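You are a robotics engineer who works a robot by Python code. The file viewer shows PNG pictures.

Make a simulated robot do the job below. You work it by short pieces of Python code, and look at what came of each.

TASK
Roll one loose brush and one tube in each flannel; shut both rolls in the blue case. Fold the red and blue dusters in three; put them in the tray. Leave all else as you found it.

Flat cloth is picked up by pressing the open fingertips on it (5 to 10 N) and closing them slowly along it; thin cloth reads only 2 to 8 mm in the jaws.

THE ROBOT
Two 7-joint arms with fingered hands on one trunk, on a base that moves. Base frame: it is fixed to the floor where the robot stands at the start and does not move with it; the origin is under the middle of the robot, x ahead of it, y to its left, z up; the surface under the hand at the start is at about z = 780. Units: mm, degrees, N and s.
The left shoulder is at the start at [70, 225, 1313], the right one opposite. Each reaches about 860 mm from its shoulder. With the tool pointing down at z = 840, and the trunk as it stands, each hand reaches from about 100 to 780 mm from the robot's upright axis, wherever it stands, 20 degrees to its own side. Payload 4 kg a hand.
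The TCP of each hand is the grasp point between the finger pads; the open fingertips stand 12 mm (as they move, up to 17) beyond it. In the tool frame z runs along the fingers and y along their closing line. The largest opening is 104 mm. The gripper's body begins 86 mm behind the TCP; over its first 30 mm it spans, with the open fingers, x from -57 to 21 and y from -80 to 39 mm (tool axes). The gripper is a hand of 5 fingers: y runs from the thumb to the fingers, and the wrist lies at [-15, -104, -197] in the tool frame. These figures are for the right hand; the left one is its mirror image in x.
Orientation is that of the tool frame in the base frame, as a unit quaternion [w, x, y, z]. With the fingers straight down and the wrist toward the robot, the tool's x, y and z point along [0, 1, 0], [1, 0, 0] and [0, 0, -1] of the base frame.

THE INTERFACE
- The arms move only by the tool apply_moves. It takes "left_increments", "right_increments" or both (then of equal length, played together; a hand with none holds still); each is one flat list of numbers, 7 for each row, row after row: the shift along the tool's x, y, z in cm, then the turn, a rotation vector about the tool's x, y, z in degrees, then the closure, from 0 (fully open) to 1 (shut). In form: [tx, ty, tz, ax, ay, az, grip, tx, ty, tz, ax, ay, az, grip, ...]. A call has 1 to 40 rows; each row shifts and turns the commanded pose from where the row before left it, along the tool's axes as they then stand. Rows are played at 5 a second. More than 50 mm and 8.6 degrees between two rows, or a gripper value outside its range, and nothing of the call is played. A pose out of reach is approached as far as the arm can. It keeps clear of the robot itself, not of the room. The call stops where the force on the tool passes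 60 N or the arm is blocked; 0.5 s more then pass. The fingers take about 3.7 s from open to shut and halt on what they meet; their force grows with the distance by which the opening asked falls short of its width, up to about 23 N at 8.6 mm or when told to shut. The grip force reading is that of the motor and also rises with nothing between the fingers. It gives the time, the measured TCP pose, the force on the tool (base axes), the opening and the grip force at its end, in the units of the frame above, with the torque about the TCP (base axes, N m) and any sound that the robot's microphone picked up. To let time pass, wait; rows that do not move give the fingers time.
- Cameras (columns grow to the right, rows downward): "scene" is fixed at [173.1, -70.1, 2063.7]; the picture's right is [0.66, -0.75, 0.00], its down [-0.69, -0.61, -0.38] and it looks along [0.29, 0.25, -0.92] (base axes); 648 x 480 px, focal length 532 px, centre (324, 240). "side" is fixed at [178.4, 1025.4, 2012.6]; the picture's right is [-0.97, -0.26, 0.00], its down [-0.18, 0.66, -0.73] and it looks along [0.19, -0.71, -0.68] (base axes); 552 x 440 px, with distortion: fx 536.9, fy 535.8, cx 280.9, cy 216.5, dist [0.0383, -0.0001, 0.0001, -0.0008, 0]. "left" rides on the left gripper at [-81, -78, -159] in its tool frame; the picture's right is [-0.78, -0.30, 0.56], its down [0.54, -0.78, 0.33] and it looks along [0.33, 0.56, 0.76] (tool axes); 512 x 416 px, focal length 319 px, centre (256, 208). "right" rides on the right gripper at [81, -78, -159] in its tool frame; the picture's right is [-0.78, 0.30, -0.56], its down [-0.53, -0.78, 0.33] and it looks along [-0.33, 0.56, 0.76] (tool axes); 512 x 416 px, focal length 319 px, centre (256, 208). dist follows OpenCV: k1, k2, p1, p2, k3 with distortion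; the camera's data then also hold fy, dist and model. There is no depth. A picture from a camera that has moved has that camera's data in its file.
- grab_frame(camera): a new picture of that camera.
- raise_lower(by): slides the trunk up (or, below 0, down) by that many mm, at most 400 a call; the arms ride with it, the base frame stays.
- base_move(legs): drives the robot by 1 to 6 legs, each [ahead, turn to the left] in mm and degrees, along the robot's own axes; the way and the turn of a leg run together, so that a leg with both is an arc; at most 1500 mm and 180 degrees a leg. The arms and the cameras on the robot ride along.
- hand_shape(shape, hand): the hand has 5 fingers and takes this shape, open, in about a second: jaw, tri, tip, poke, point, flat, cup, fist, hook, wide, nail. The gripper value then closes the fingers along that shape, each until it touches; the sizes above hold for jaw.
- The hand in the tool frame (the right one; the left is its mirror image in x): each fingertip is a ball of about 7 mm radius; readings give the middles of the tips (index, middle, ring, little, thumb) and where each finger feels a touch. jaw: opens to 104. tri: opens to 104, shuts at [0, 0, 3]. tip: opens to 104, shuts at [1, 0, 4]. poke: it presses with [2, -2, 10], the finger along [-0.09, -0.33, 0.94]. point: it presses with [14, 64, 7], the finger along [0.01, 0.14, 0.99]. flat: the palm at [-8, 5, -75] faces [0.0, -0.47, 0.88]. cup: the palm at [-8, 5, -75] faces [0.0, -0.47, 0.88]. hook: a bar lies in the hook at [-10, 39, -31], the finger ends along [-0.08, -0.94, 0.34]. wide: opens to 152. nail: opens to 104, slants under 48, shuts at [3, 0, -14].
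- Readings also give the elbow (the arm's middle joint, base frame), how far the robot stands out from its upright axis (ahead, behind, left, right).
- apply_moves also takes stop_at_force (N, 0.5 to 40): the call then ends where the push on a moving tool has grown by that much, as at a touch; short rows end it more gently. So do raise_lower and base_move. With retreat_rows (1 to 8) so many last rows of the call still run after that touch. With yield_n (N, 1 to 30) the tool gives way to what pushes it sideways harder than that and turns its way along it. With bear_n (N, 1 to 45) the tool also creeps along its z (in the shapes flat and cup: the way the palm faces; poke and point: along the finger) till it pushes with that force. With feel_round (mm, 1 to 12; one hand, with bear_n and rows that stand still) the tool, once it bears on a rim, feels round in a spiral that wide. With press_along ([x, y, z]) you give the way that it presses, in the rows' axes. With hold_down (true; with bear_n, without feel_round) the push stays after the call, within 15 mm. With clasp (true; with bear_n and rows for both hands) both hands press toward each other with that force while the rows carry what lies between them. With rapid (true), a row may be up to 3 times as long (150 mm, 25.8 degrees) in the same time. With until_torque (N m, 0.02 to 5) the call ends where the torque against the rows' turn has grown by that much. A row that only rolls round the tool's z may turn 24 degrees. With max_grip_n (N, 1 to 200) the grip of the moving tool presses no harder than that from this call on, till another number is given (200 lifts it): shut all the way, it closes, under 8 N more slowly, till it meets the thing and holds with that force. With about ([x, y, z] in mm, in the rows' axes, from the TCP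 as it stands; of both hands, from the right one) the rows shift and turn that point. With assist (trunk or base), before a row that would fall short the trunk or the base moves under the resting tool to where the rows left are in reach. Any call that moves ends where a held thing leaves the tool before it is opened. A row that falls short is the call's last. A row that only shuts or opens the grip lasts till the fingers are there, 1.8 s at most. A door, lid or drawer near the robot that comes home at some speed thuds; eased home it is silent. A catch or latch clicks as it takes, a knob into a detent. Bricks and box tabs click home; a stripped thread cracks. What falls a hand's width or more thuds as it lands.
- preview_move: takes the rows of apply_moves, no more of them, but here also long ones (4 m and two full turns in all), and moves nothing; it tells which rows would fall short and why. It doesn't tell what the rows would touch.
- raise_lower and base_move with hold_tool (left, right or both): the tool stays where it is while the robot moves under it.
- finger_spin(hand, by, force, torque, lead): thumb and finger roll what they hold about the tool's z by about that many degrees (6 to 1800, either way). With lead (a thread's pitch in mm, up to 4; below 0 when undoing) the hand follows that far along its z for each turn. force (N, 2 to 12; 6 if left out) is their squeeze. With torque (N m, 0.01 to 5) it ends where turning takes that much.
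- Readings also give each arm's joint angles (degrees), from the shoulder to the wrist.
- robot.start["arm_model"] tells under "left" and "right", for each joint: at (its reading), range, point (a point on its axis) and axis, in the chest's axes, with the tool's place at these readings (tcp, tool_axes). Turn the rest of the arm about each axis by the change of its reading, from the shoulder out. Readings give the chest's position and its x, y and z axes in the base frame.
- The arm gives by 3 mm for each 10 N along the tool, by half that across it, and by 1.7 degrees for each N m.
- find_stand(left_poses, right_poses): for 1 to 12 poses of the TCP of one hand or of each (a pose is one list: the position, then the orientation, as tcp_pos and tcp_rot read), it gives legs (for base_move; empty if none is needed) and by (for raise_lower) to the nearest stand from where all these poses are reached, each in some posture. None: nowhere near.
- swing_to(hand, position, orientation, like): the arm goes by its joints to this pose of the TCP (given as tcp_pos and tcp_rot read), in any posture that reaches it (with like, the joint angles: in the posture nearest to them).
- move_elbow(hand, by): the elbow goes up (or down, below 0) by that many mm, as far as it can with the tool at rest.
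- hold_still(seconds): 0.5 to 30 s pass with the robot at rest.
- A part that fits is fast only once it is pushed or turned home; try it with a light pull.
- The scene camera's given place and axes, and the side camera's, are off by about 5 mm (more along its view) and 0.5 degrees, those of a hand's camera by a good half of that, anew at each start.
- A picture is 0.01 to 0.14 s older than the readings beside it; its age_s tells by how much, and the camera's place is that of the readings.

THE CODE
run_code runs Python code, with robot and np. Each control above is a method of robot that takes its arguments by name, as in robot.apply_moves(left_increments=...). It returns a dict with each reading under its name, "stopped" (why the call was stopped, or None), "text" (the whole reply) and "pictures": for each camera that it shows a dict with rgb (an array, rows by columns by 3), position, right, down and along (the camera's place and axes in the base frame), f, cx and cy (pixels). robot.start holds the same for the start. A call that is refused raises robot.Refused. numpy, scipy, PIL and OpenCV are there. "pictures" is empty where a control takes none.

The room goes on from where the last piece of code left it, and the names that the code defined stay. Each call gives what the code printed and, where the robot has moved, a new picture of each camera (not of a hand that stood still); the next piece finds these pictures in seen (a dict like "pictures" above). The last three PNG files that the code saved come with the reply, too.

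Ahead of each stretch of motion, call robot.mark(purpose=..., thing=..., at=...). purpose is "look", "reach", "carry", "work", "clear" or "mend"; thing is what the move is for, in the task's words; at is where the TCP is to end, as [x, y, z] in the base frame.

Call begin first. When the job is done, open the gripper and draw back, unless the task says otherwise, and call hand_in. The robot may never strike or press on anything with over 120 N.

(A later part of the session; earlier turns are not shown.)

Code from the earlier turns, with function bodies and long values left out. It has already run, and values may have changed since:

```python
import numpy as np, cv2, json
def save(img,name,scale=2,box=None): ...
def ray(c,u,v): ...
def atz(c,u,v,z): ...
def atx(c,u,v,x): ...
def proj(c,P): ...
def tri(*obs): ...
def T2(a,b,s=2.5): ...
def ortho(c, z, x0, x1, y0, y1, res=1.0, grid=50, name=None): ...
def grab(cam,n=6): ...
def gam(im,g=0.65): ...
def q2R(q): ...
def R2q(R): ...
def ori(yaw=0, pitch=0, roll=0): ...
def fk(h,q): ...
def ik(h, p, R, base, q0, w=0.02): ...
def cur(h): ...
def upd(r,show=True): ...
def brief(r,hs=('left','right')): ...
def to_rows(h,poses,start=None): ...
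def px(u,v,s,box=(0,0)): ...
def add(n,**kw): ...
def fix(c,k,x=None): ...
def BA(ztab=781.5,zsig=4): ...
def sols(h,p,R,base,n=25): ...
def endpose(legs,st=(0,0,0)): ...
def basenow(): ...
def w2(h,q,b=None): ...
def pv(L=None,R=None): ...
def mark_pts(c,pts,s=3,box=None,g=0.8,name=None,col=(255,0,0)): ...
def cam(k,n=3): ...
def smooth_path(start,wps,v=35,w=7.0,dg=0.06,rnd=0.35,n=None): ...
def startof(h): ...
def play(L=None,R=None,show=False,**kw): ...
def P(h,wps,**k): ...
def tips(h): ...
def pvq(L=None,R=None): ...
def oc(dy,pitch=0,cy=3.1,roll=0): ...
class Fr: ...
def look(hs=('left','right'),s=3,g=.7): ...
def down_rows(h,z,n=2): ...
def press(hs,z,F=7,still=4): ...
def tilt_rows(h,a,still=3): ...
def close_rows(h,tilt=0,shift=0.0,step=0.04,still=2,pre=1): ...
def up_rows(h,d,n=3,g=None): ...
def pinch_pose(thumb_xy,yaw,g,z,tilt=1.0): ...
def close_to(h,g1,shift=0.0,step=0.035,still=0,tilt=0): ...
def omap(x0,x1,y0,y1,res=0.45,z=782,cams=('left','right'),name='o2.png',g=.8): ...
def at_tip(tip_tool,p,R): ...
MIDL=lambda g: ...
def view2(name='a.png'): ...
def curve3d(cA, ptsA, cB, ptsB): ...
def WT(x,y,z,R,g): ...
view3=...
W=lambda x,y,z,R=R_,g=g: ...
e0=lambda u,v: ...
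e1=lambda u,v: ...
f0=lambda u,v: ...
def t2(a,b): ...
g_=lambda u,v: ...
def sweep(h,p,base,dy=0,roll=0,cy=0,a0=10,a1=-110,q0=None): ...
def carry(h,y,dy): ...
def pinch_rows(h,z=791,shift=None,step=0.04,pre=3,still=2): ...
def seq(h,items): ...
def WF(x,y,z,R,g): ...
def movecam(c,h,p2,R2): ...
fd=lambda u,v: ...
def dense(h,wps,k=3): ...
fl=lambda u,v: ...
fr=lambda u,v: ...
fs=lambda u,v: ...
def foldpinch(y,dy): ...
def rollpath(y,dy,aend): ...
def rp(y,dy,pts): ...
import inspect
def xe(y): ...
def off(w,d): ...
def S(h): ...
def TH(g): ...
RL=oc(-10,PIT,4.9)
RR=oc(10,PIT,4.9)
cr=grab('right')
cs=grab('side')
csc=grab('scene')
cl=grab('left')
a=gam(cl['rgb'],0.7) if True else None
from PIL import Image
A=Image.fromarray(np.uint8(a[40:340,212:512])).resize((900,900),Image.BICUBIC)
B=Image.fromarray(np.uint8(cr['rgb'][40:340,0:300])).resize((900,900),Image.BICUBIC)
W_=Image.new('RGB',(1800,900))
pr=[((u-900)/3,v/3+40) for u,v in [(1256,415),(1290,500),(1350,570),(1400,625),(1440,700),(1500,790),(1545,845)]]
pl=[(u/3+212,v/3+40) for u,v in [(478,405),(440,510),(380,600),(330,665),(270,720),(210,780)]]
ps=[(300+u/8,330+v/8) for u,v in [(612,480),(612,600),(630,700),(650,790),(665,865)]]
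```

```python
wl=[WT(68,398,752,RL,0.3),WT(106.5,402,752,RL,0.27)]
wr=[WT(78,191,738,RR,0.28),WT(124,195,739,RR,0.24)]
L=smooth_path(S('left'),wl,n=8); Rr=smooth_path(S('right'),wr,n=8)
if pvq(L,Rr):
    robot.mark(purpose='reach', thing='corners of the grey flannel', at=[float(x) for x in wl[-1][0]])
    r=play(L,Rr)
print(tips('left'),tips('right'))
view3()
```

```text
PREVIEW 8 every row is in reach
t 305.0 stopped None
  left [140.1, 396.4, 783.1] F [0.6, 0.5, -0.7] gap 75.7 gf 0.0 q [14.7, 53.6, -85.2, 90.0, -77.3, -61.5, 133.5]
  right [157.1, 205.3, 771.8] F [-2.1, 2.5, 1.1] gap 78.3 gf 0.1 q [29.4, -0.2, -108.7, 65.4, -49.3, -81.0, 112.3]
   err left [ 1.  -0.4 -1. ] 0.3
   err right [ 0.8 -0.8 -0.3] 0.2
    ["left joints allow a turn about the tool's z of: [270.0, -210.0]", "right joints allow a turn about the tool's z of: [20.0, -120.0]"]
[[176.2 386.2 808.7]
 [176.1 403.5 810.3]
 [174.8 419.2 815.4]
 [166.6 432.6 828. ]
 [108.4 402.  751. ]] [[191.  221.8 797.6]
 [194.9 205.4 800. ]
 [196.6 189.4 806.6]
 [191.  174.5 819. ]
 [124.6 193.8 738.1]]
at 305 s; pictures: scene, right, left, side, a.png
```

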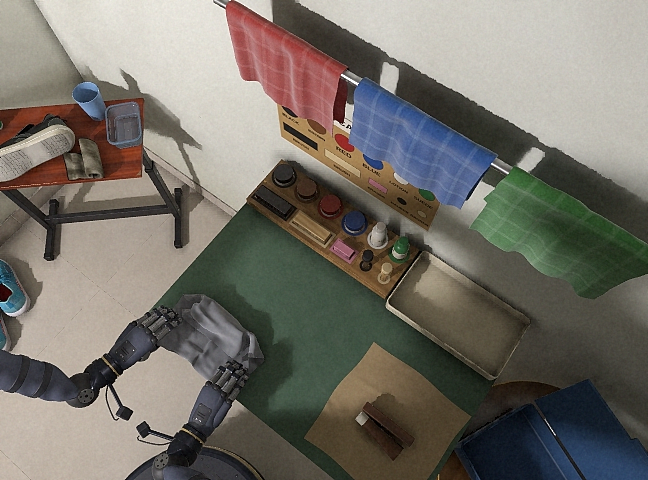

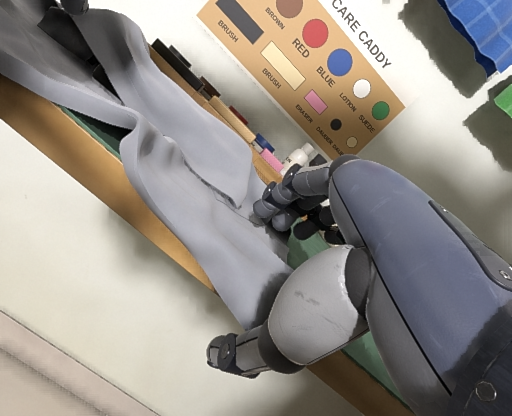

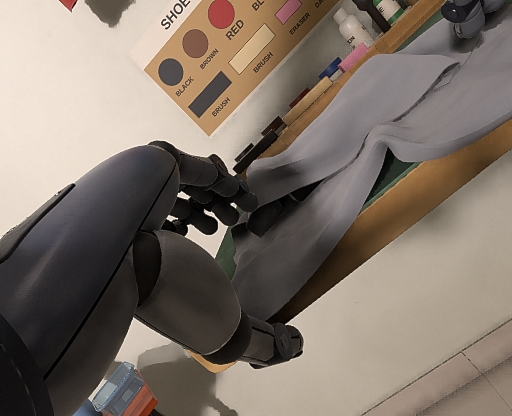

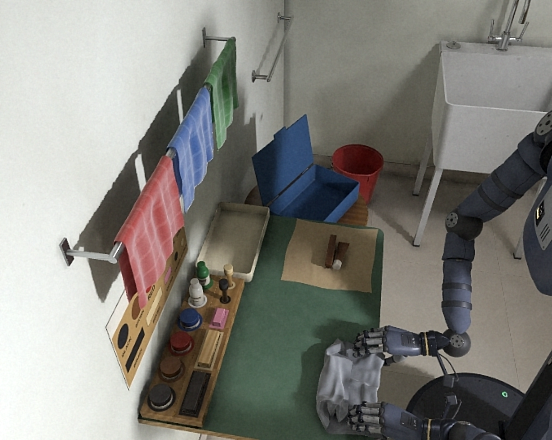

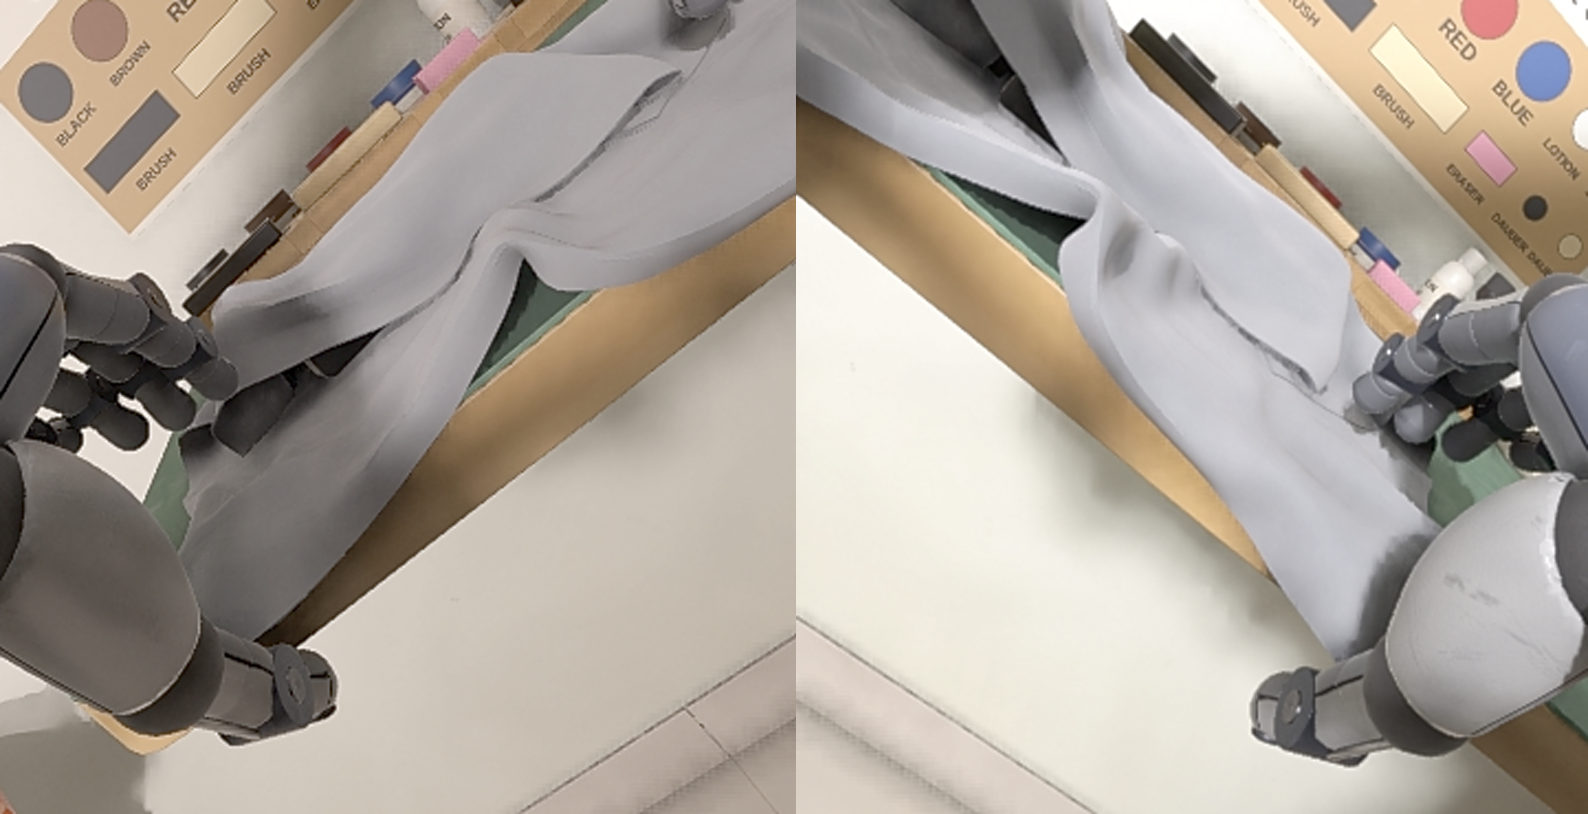

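```python
n=16
L=[];Rr=[]
for i in range(1,n+1):
    f=min(1,i/14); fz=min(1,i/10)
    L.append(WT(105.5+1.0*f,402,752+(784-752)*fz,RL,0.27+0.73*f))
    Rr.append(WT(123.5+1.0*f,195,739+(785-739)*fz,RR,0.24+0.76*f))
robot.mark(purpose='work', thing='corners of the grey flannel', at=[float(x) for x in L[-1][0]])
r=play(L,Rr,max_grip_n=200)
print(tips('left'),tips('right'))
view3()
```

```text
t 308.6 stopped None
  left [111.4, 401.0, 790.3] F [0.4, 0.5, 0.8] gap 0.0 gf 22.9 q [11.7, 56.5, -85.5, 93.6, -78.8, -64.3, 133.3]
  right [129.1, 197.8, 792.6] F [-0.3, 1.5, 1.7] gap 0.0 gf 15.0 q [28.4, 3.1, -108.8, 74.8, -50.6, -85.8, 107.7]
   err left [ 0.5  0.  -0.8] 0.3
   err right [0.5 1.1 0.5] 0.2
    ['left_mean force: [0.13, 0.32, 0.73]', 'left_touch: [-, -, -, -, [1.2, -5.4, 9.8]]', 'right_mean force: [-0.48, 1.56, 1.78]', "left joints allow a turn about the tool's z of: [270.0, -210.0]", "right joints allow a turn about the tool's z of: [30.0, -130.0]"]
[[117.5 393.8 788.1]
 [116.5 412.6 790.1]
 [112.4 428.3 791.5]
 [105.3 441.6 804.6]
 [110.8 403.4 784.6]] [[132.4 205.2 790.7]
 [136.  187.4 790.6]
 [135.6 170.4 794.6]
 [132.  157.7 808.1]
 [126.8 195.  783.1]]
at 309 s; pictures: scene, right, left, side, a.png
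```

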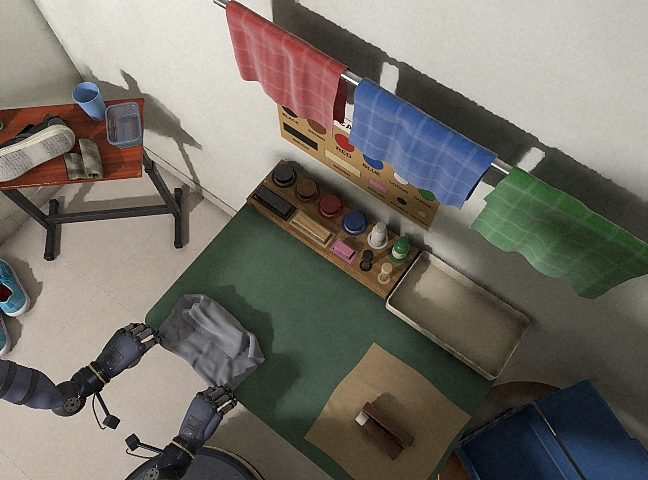

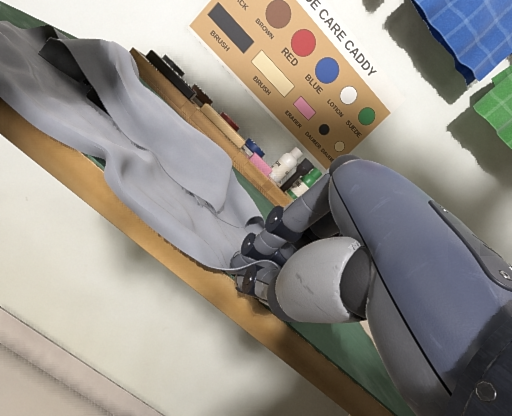

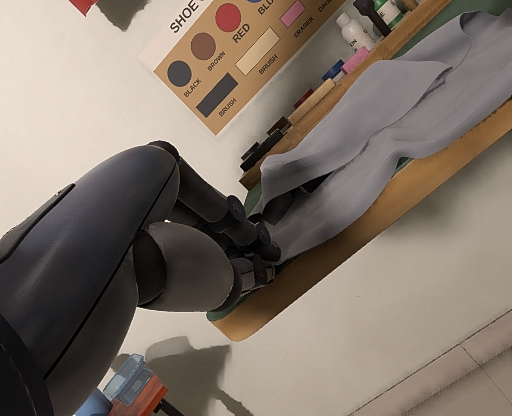

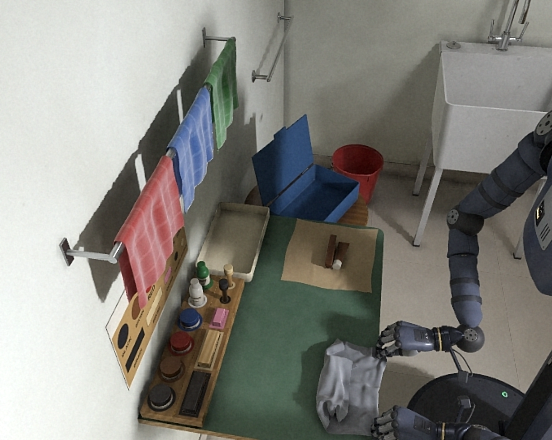

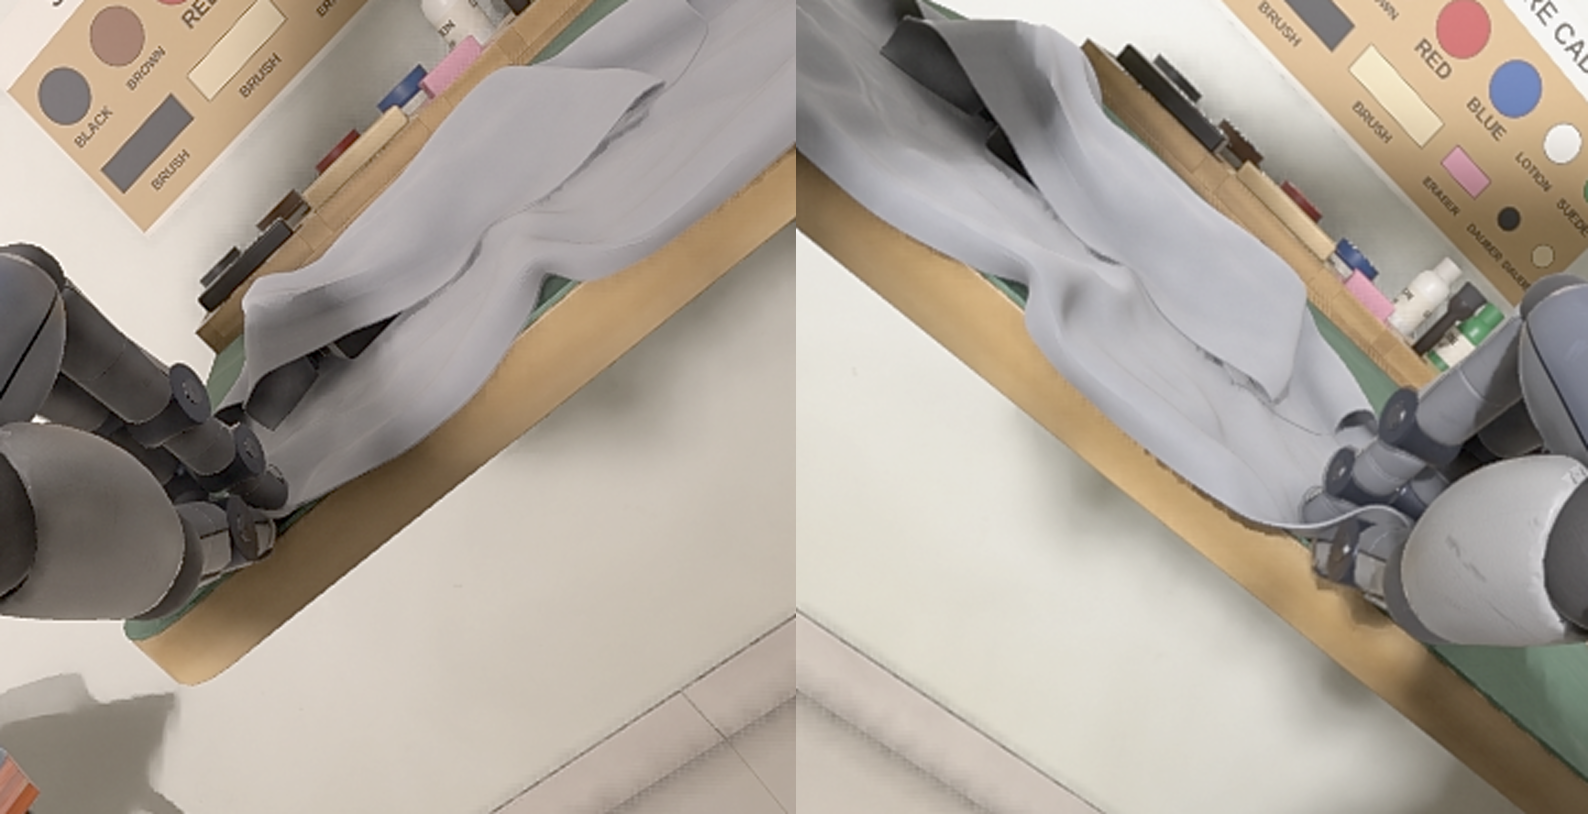

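```python
cl=grab('left'); cs=grab('side'); csc=grab('scene')
save(gam(cl['rgb'],0.5),'l.png',7,(200,200,340,320))
save(gam(cs['rgb'],0.7),'d.png',10,(340,385,420,440))
save(gam(csc['rgb'],0.7),'s.png',10,(130,305,200,365))
```

```text
at 309 s; pictures: l.png, d.png, s.png
```

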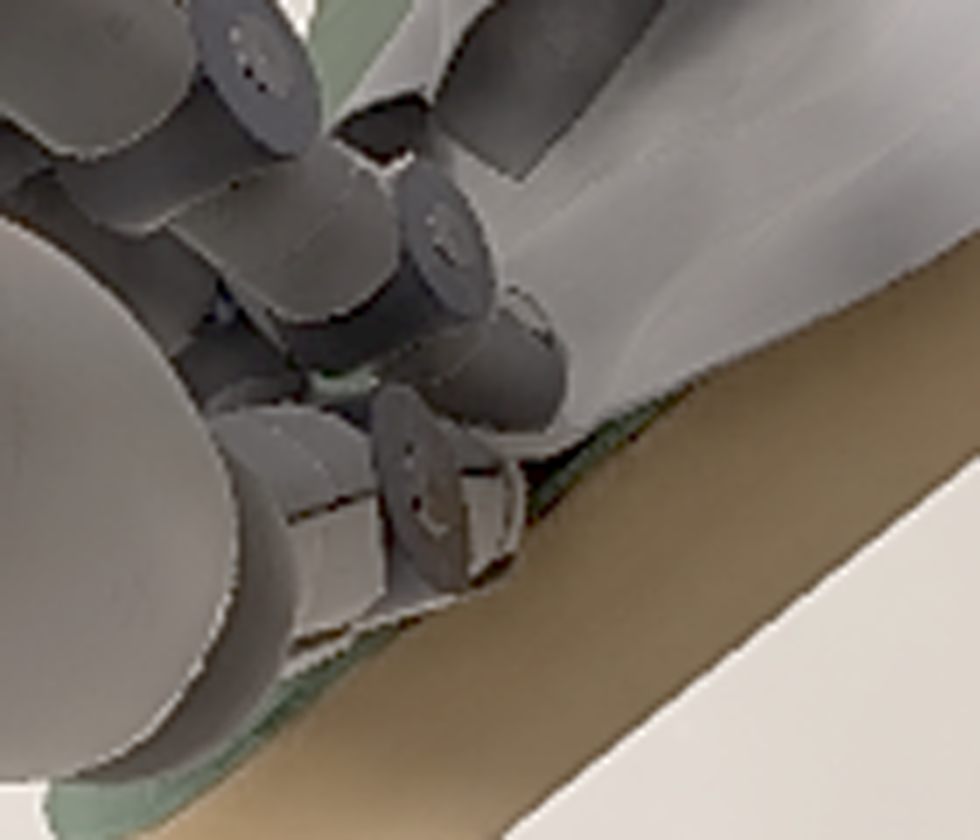

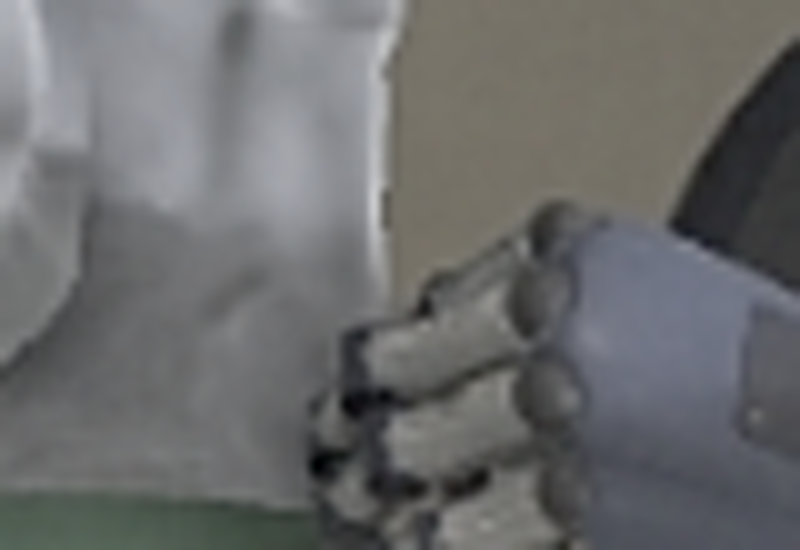

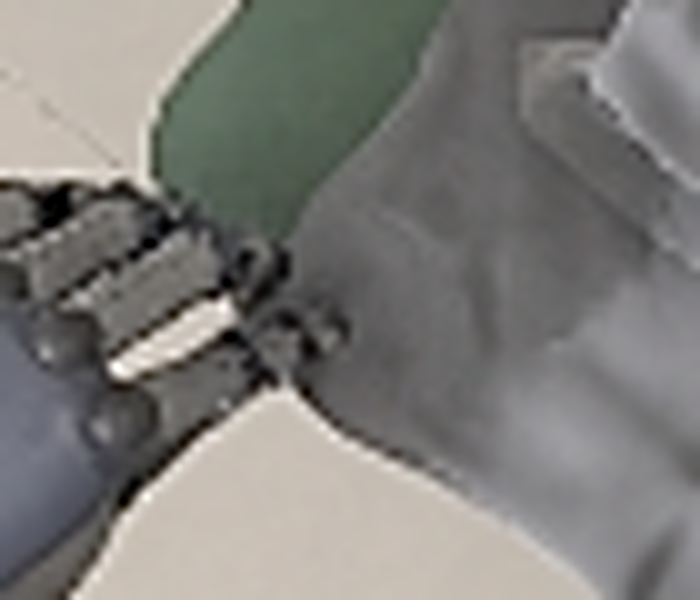

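```python
ex=np.array([np.cos(np.radians(4.9)),np.sin(np.radians(4.9)),0]); ey=np.array([-ex[1],ex[0],0]); ez=np.array([0,0,1.])
O=np.array([213,305,0.])
def UV(u,v,z,O_=None): return (O if O_ is None else O_)+u*ex+v*ey+z*ez
for h in ('left','right'):
    p=cur(h)[0]-O; print(h,p@ex,p@ey)
path=[(-80,825,36,0.3),(-46,860,22,0.7),(0,873,5,1),(40,858,-12,1),(65,830,-25,1),(72,803,-32,1)]
wl=[(UV(u,104+7*s_,z),oc(-10,p_,4.9),1) for u,z,p_,s_ in path]
wr=[(UV(u,-100-10*s_,z),oc(10,p_,4.9),1) for u,z,p_,s_ in path]
L=smooth_path(S('left'),wl,n=18); Rr=smooth_path(S('right'),wr,n=18)
pvq(L,Rr)
for pe in (-40,-50):
    wl2=wl[:-1]+[(wl[-1][0],oc(-10,pe,4.9),1)]; wr2=wr[:-1]+[(wr[-1][0],oc(10,pe,4.9),1)]
    pvq(smooth_path(S('left'),wl2,n=18),smooth_path(S('right'),wr2,n=18))
L=smooth_path(S('left'),wl[:4],n=13); Rr=smooth_path(S('right'),wr[:4],n=13)
robot.mark(purpose='work', thing='roll the grey flannel', at=[float(x) for x in wl[3][0]])
r=play(L,Rr)
view3()
```

```text
left -93.0286574718088 104.32750782508354
right -92.75006451074285 -99.64173590044003
PREVIEW 18 right hand would fall short: row 18 (row 18: the arm is stretched; short by 6.0 mm and 2.0 degrees; the last pose is in reach with the trunk moved by -50.0 mm; with assist the robot looks for a place from which the rows are in reach)
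PREVIEW 18 right hand would fall short: row 16, 17, 18 (row 16: the arm is stretched; short by 4.0 mm and 2.0 degrees; the last pose is in reach with the trunk moved by -100.0 mm; with assist the robot looks for a place from which the rows are in reach)
PREVIEW 18 left hand would fall short: row 17 (row 17: the arm is stretched; short by 4.0 mm and 3.0 degrees; the last pose is in reach with the trunk moved by -50.0 mm; with assist the robot looks for a place from which the rows are in reach)
right hand would fall short: row 15, 16, 17 (row 15: the arm is stretched; short by 5.0 mm and 5.0 degrees; the last pose is in reach with the trunk moved by -300.0 mm; with assist the robot looks for a place from which the rows are in reach)
t 312.2 stopped None
  left [244.1, 418.9, 857.7] F [-1.4, 2.4, 0.7] gap 0.0 gf 23.0 q [64.0, 56.2, -97.1, 90.3, 57.3, -39.8, 41.4]
  right [262.8, 199.5, 858.3] F [-1.0, -1.0, 0.1] gap 0.0 gf 23.3 q [51.6, 3.9, -78.1, 71.3, 30.7, -69.5, 59.0]
   err left [ 0.7 -0.1 -0.3] 0.5
   err right [0.6 0.7 0.3] 0.2
    ["left joints allow a turn about the tool's z of: [10.0, -150.0]", "right joints allow a turn about the tool's z of: [50.0, -90.0]"]
at 312 s; pictures: scene, right, left, side, a.png
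```

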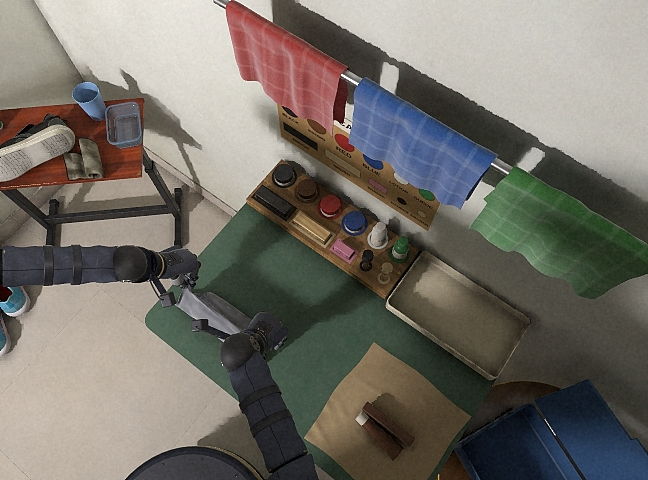

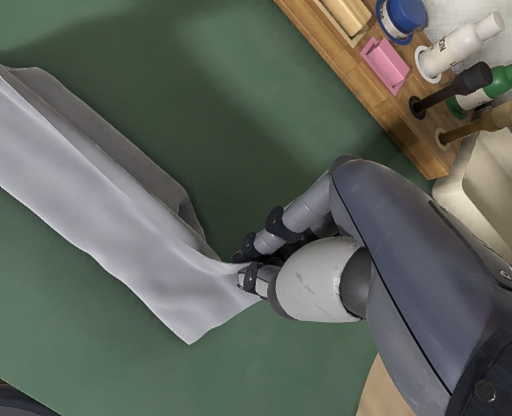

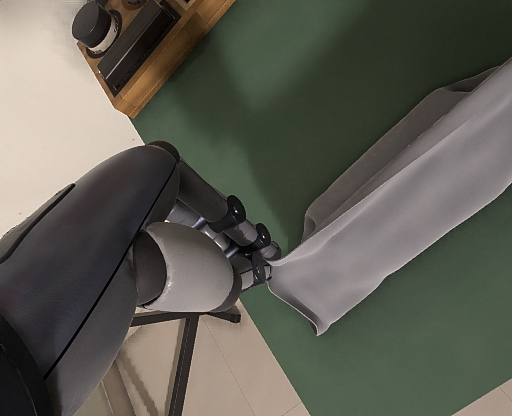

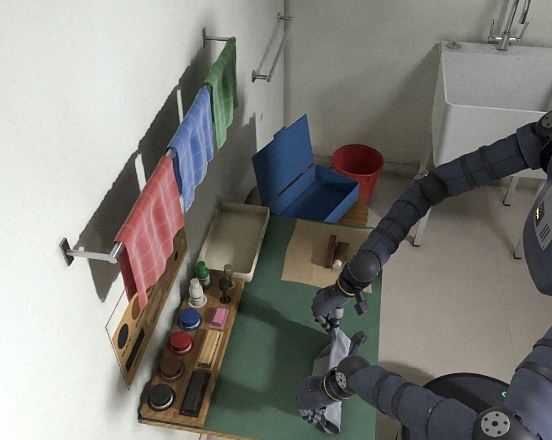

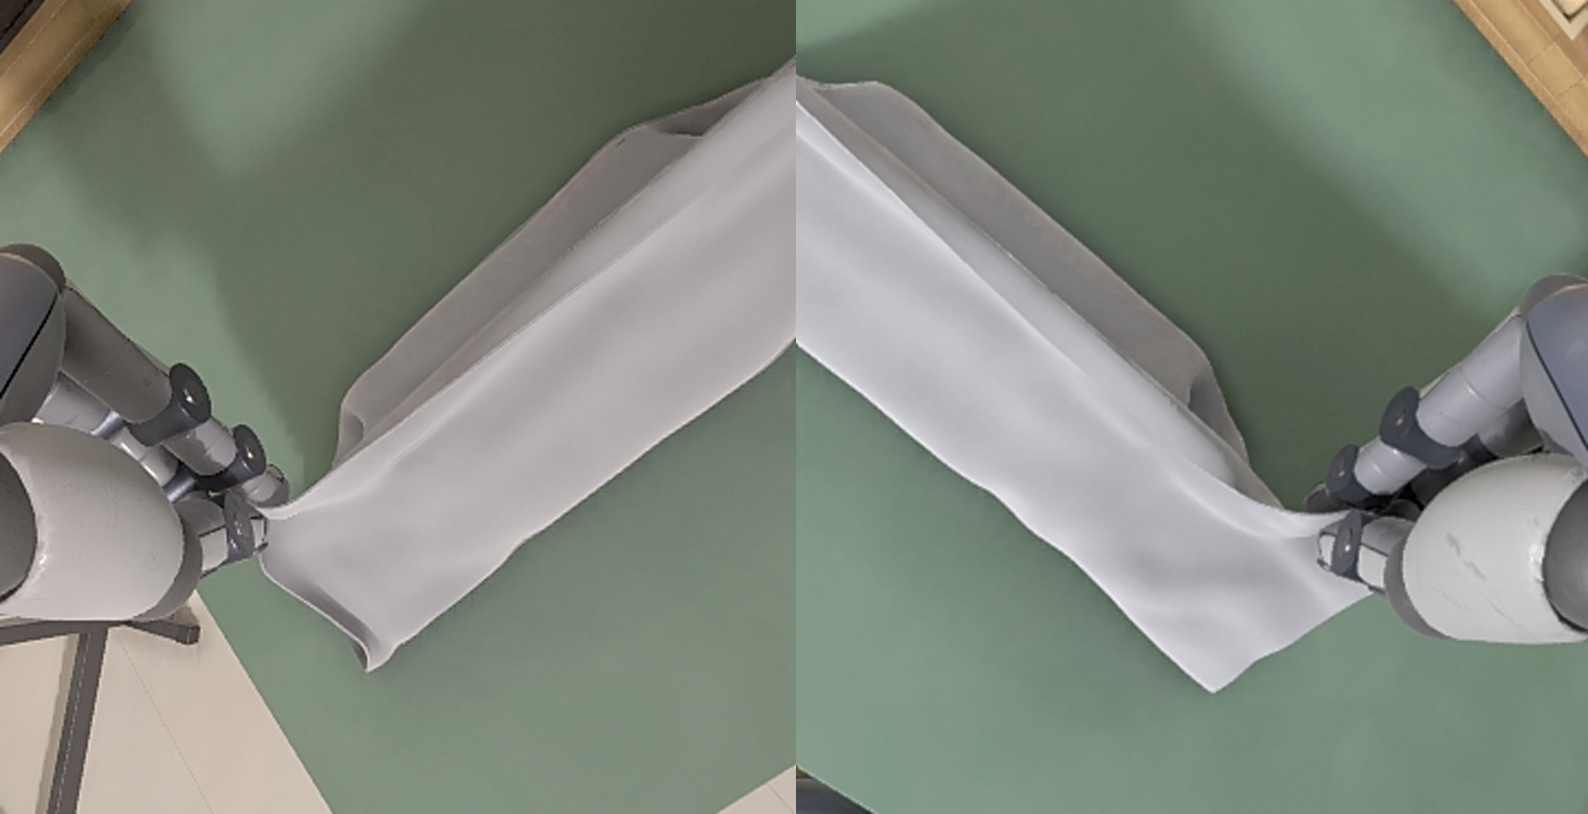

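```python
cr=grab('right'); cs=grab('side'); csc=grab('scene'); cl=grab('left')
def uv(p,O_=None):
    q=np.array(p)-(O if O_ is None else O_); return np.round([q@ex,q@ey,p[2]],0)
for nm,c,pts in (('l',cl,[(320,334),(400,268),(500,195),(305,218),(370,148),(440,88)]),('r',cr,[(190,344),(100,262),(10,192),(185,190),(110,125),(35,67)])):
    for u,v in pts: print(nm,uv(atz(c,u,v,786)),uv(atz(c,u,v,800)))
save(cs['rgb'],'d.png',8,(280,320,390,440))
save(csc['rgb'],'s.png',8,(160,255,300,385))
```

```text
l [ -5. 129. 786.] [ -6. 124. 800.]
l [ -2.  53. 786.] [ -3.  53. 800.]
l [ -4. -23. 786.] [ -5. -19. 800.]
l [ 70.  83. 786.] [ 66.  81. 800.]
l [ 78.   9. 786.] [ 73.  11. 800.]
l [ 77. -54. 786.] [ 72. -48. 800.]
r [ -12. -131.  786.] [ -12. -126.  800.]
r [ -4. -43. 786.] [ -5. -43. 800.]
r [ -3.  27. 786.] [ -4.  23. 800.]
r [ 76. -53. 786.] [ 71. -53. 800.]
r [ 76.  20. 786.] [ 70.  16. 800.]
r [ 71.  80. 786.] [ 66.  73. 800.]
at 312 s; pictures: d.png, s.png
```

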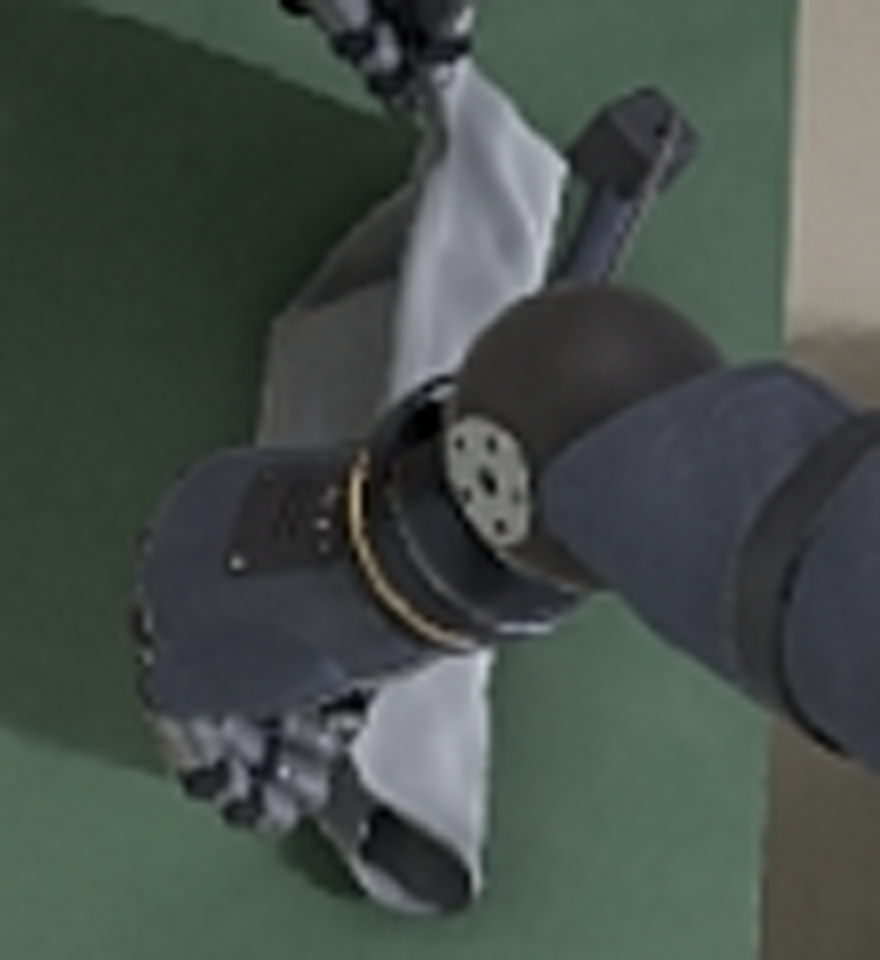

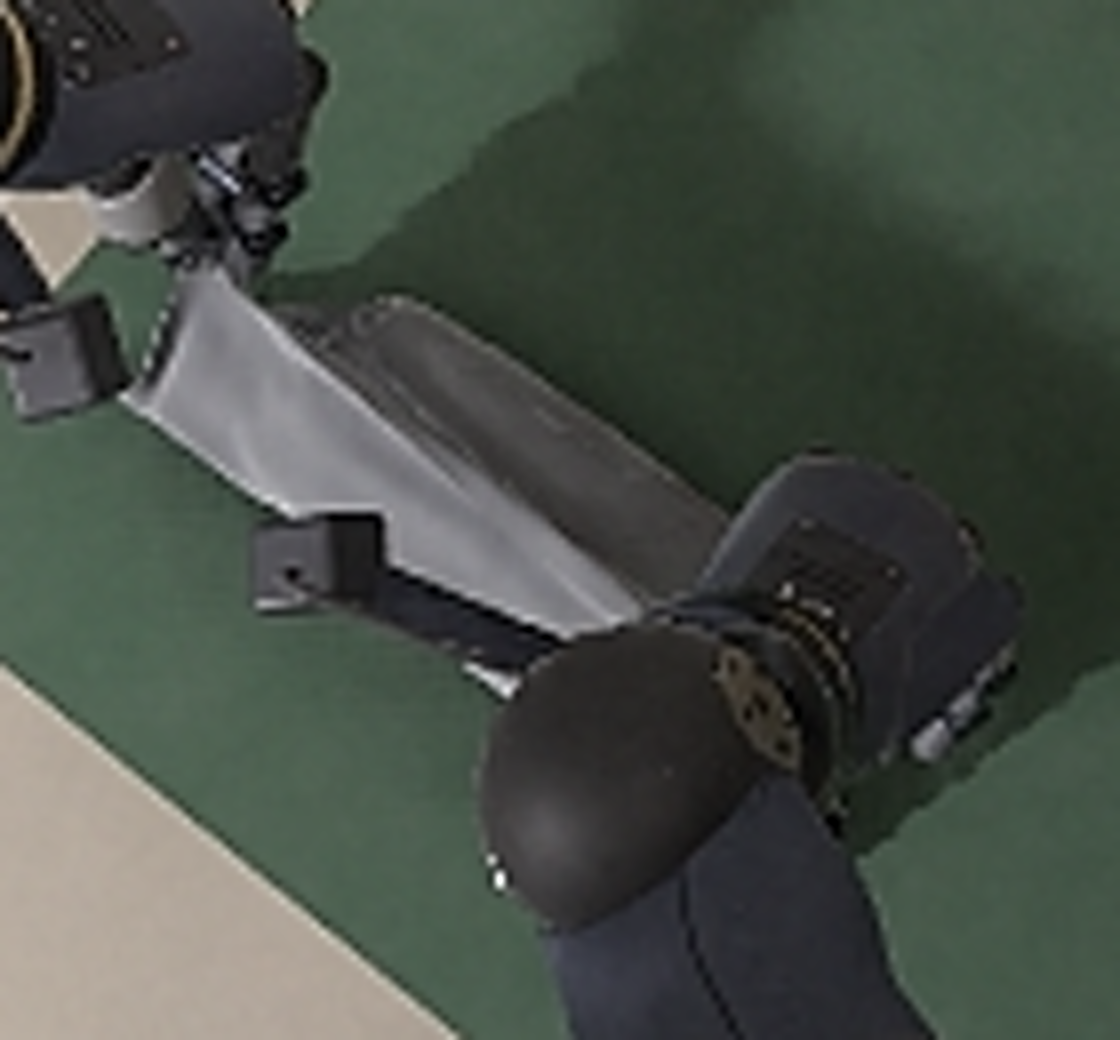

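```python
path=[(66,838,-20),(84,818,-24),(91,801,-25)]
wl=[(UV(u,111,z),oc(-10,p_-6,4.9),1) for u,z,p_ in path]
wr=[(UV(u,-110,z),oc(10,p_,4.9),1) for u,z,p_ in path]
L=smooth_path(S('left'),wl,n=9); Rr=smooth_path(S('right'),wr,n=9)
if pvq(L,Rr):
    robot.mark(purpose='work', thing='roll the grey flannel', at=[float(x) for x in wl[-1][0]])
    r=play(L,Rr)
    view3()
    cs=grab('side'); save(cs['rgb'],'d.png',8,(280,320,390,440))
```

```text
PREVIEW 9 right hand would fall short: row 9 (row 9: the arm would meet the robot's body; short by 3.0 mm and 0.0 degrees; the last pose is in reach with the trunk moved by -150.0 mm; with assist the robot looks for a place from which the rows are in reach)
at 312 s; pictures: scene, side
```

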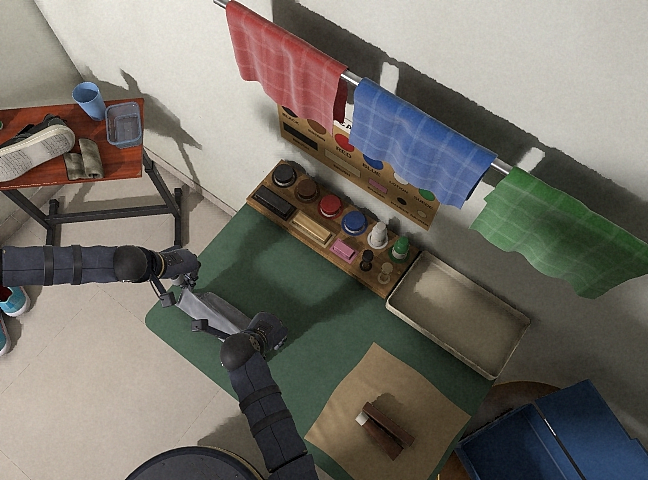

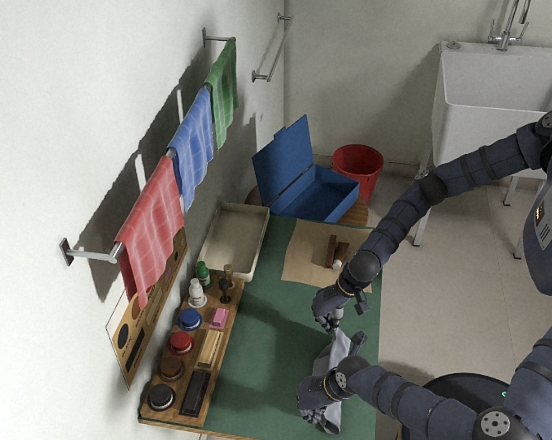

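```python
path=[(66,838,-17),(84,818,-19),(91,801,-19)]
wl=[(UV(u,111,z),oc(-10,p_-10,4.9),1) for u,z,p_ in path]
wr=[(UV(u,-110,z),oc(10,p_,4.9),1) for u,z,p_ in path]
L=smooth_path(S('left'),wl,n=9); Rr=smooth_path(S('right'),wr,n=9)
if pvq(L,Rr):
    robot.mark(purpose='work', thing='roll the grey flannel', at=[float(x) for x in wl[-1][0]])
    r=play(L,Rr)
    view3()
    cs=grab('side'); save(cs['rgb'],'d.png',8,(280,320,390,440))
```

```text
PREVIEW 9 every row is in reach
t 314.8 stopped None
  left [295.4, 423.0, 799.7] F [-1.5, 4.4, 0.5] gap 0.0 gf 22.9 q [61.9, 33.0, -93.6, 47.1, 89.4, -51.1, 6.2]
  right [314.1, 203.5, 801.6] F [-1.3, -1.4, 0.4] gap 0.0 gf 23.3 q [56.6, -10.1, -82.4, 32.3, 50.4, -52.9, 40.3]
   err left [ 1.2 -0.4 -1.3] 0.3
   err right [1.  0.3 0.6] 0.3
    ["left joints allow a turn about the tool's z of: [20.0, -70.0]", "right joints allow a turn about the tool's z of: [10.0, -30.0]"]
at 315 s; pictures: scene, right, left, side, a.png, d.png
```

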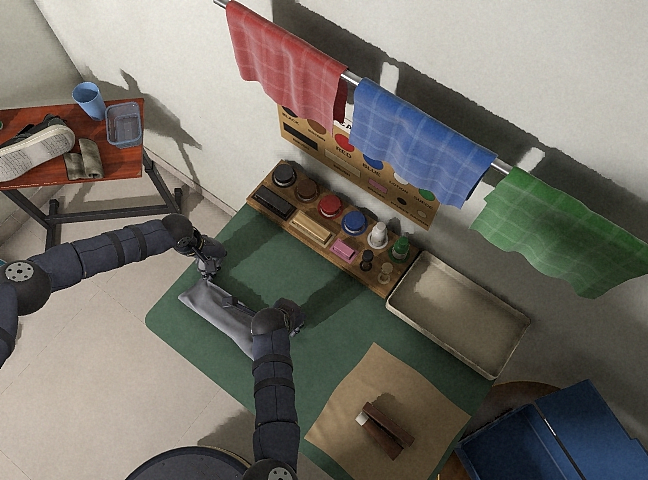

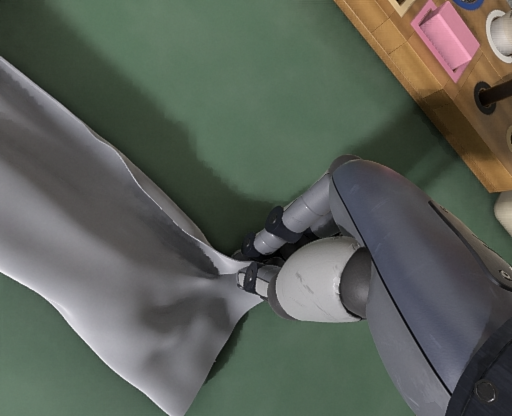

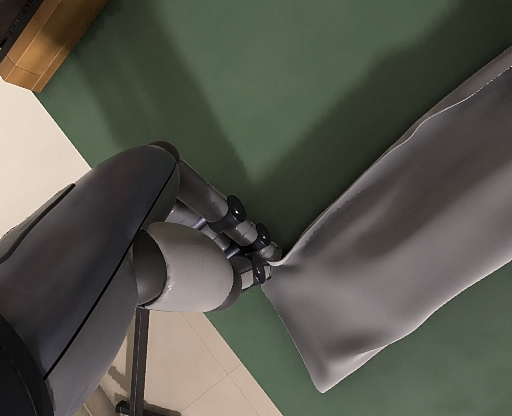

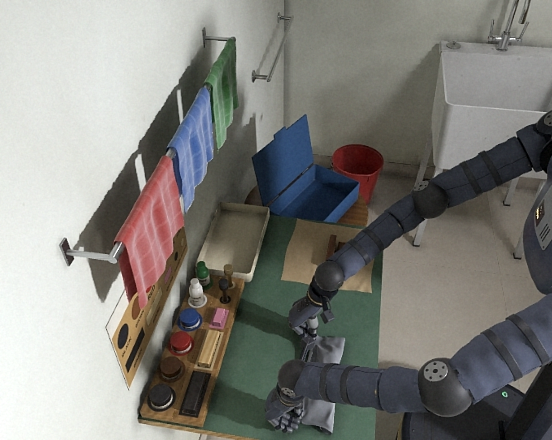

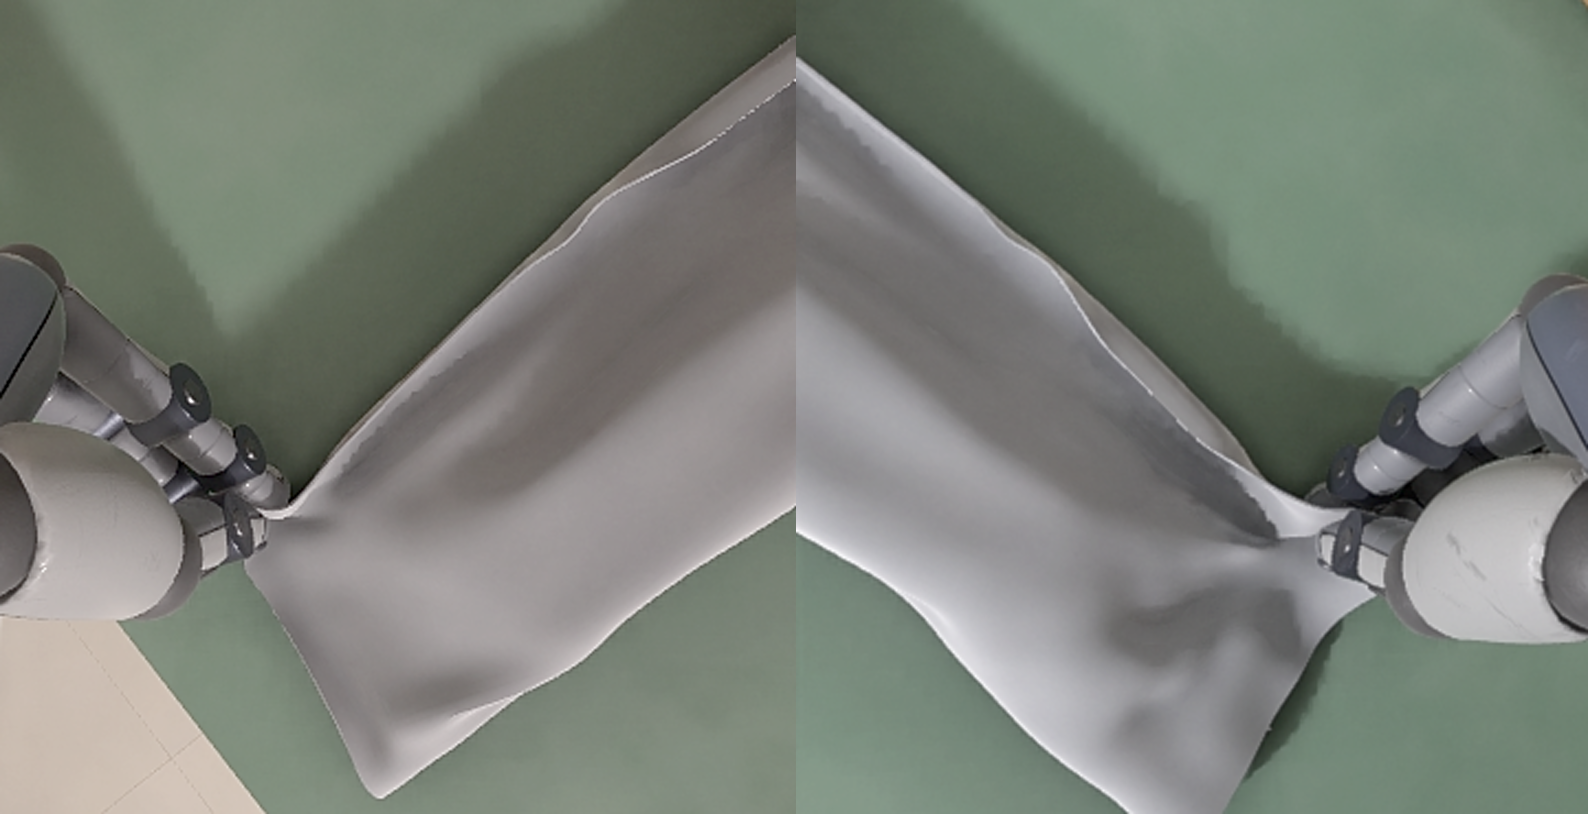

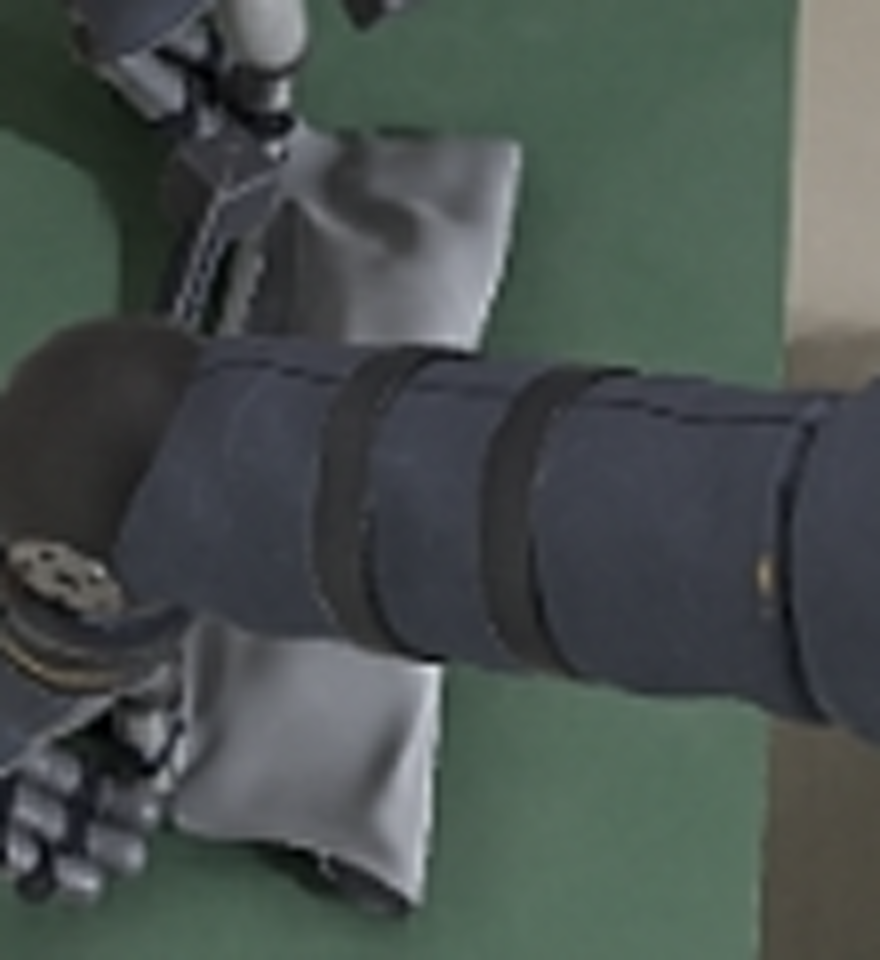

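```python
cr=grab('right'); cs=grab('side'); csc=grab('scene'); cl=grab('left')
for nm,c,pts in (('l',cl,[(322,392),(400,338),(450,298),(510,260),(340,195),(400,138),(505,50)]),('r',cr,[(170,413),(100,358),(50,302),(2,272),(190,220),(110,145),(3,58)])):
    for u,v in pts: print(nm,uv(atz(c,u,v,786)),uv(atz(c,u,v,800)))
save(gam(cl['rgb'],0.7),'l.png',3,(220,0,512,416))
save(gam(cr['rgb'],0.8),'r.png',3,(0,0,292,416))
save(gam(csc['rgb'],0.7),'s.png',9,(165,255,295,375))
print(np.round([uv(t) for t in tips('left')]),np.round([uv(t) for t in tips('right')]))
```

```text
l [ 11. 138. 786.] [ 16. 131. 800.]
l [ 11.  79. 786.] [ 16.  77. 800.]
l [ 13.  44. 786.] [ 18.  44. 800.]
l [ 11.   8. 786.] [ 17.  11. 800.]
l [ 94.  49. 786.] [ 94.  49. 800.]
l [ 96.   4. 786.] [ 96.   7. 800.]
l [ 95. -61. 786.] [ 94. -53. 800.]
r [   2. -128.  786.] [   5. -122.  800.]
r [  5. -77. 786.] [  8. -75. 800.]
r [ 13. -39. 786.] [ 16. -39. 800.]
r [ 12. -12. 786.] [ 15. -15. 800.]
r [ 92. -66. 786.] [ 89. -64. 800.]
r [ 95.  -3. 786.] [ 92.  -6. 800.]
r [ 93.  63. 786.] [ 90.  55. 800.]
[[ 92. 103. 794.]
 [ 93. 122. 792.]
 [ 95. 138. 797.]
 [105. 152. 807.]
 [ 89. 112. 799.]] [[  93. -103.  796.]
 [  94. -121.  797.]
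 [  96. -138.  799.]
 [ 105. -150.  810.]
 [  88. -111.  800.]]
at 315 s; pictures: l.png, r.png, s.png
```

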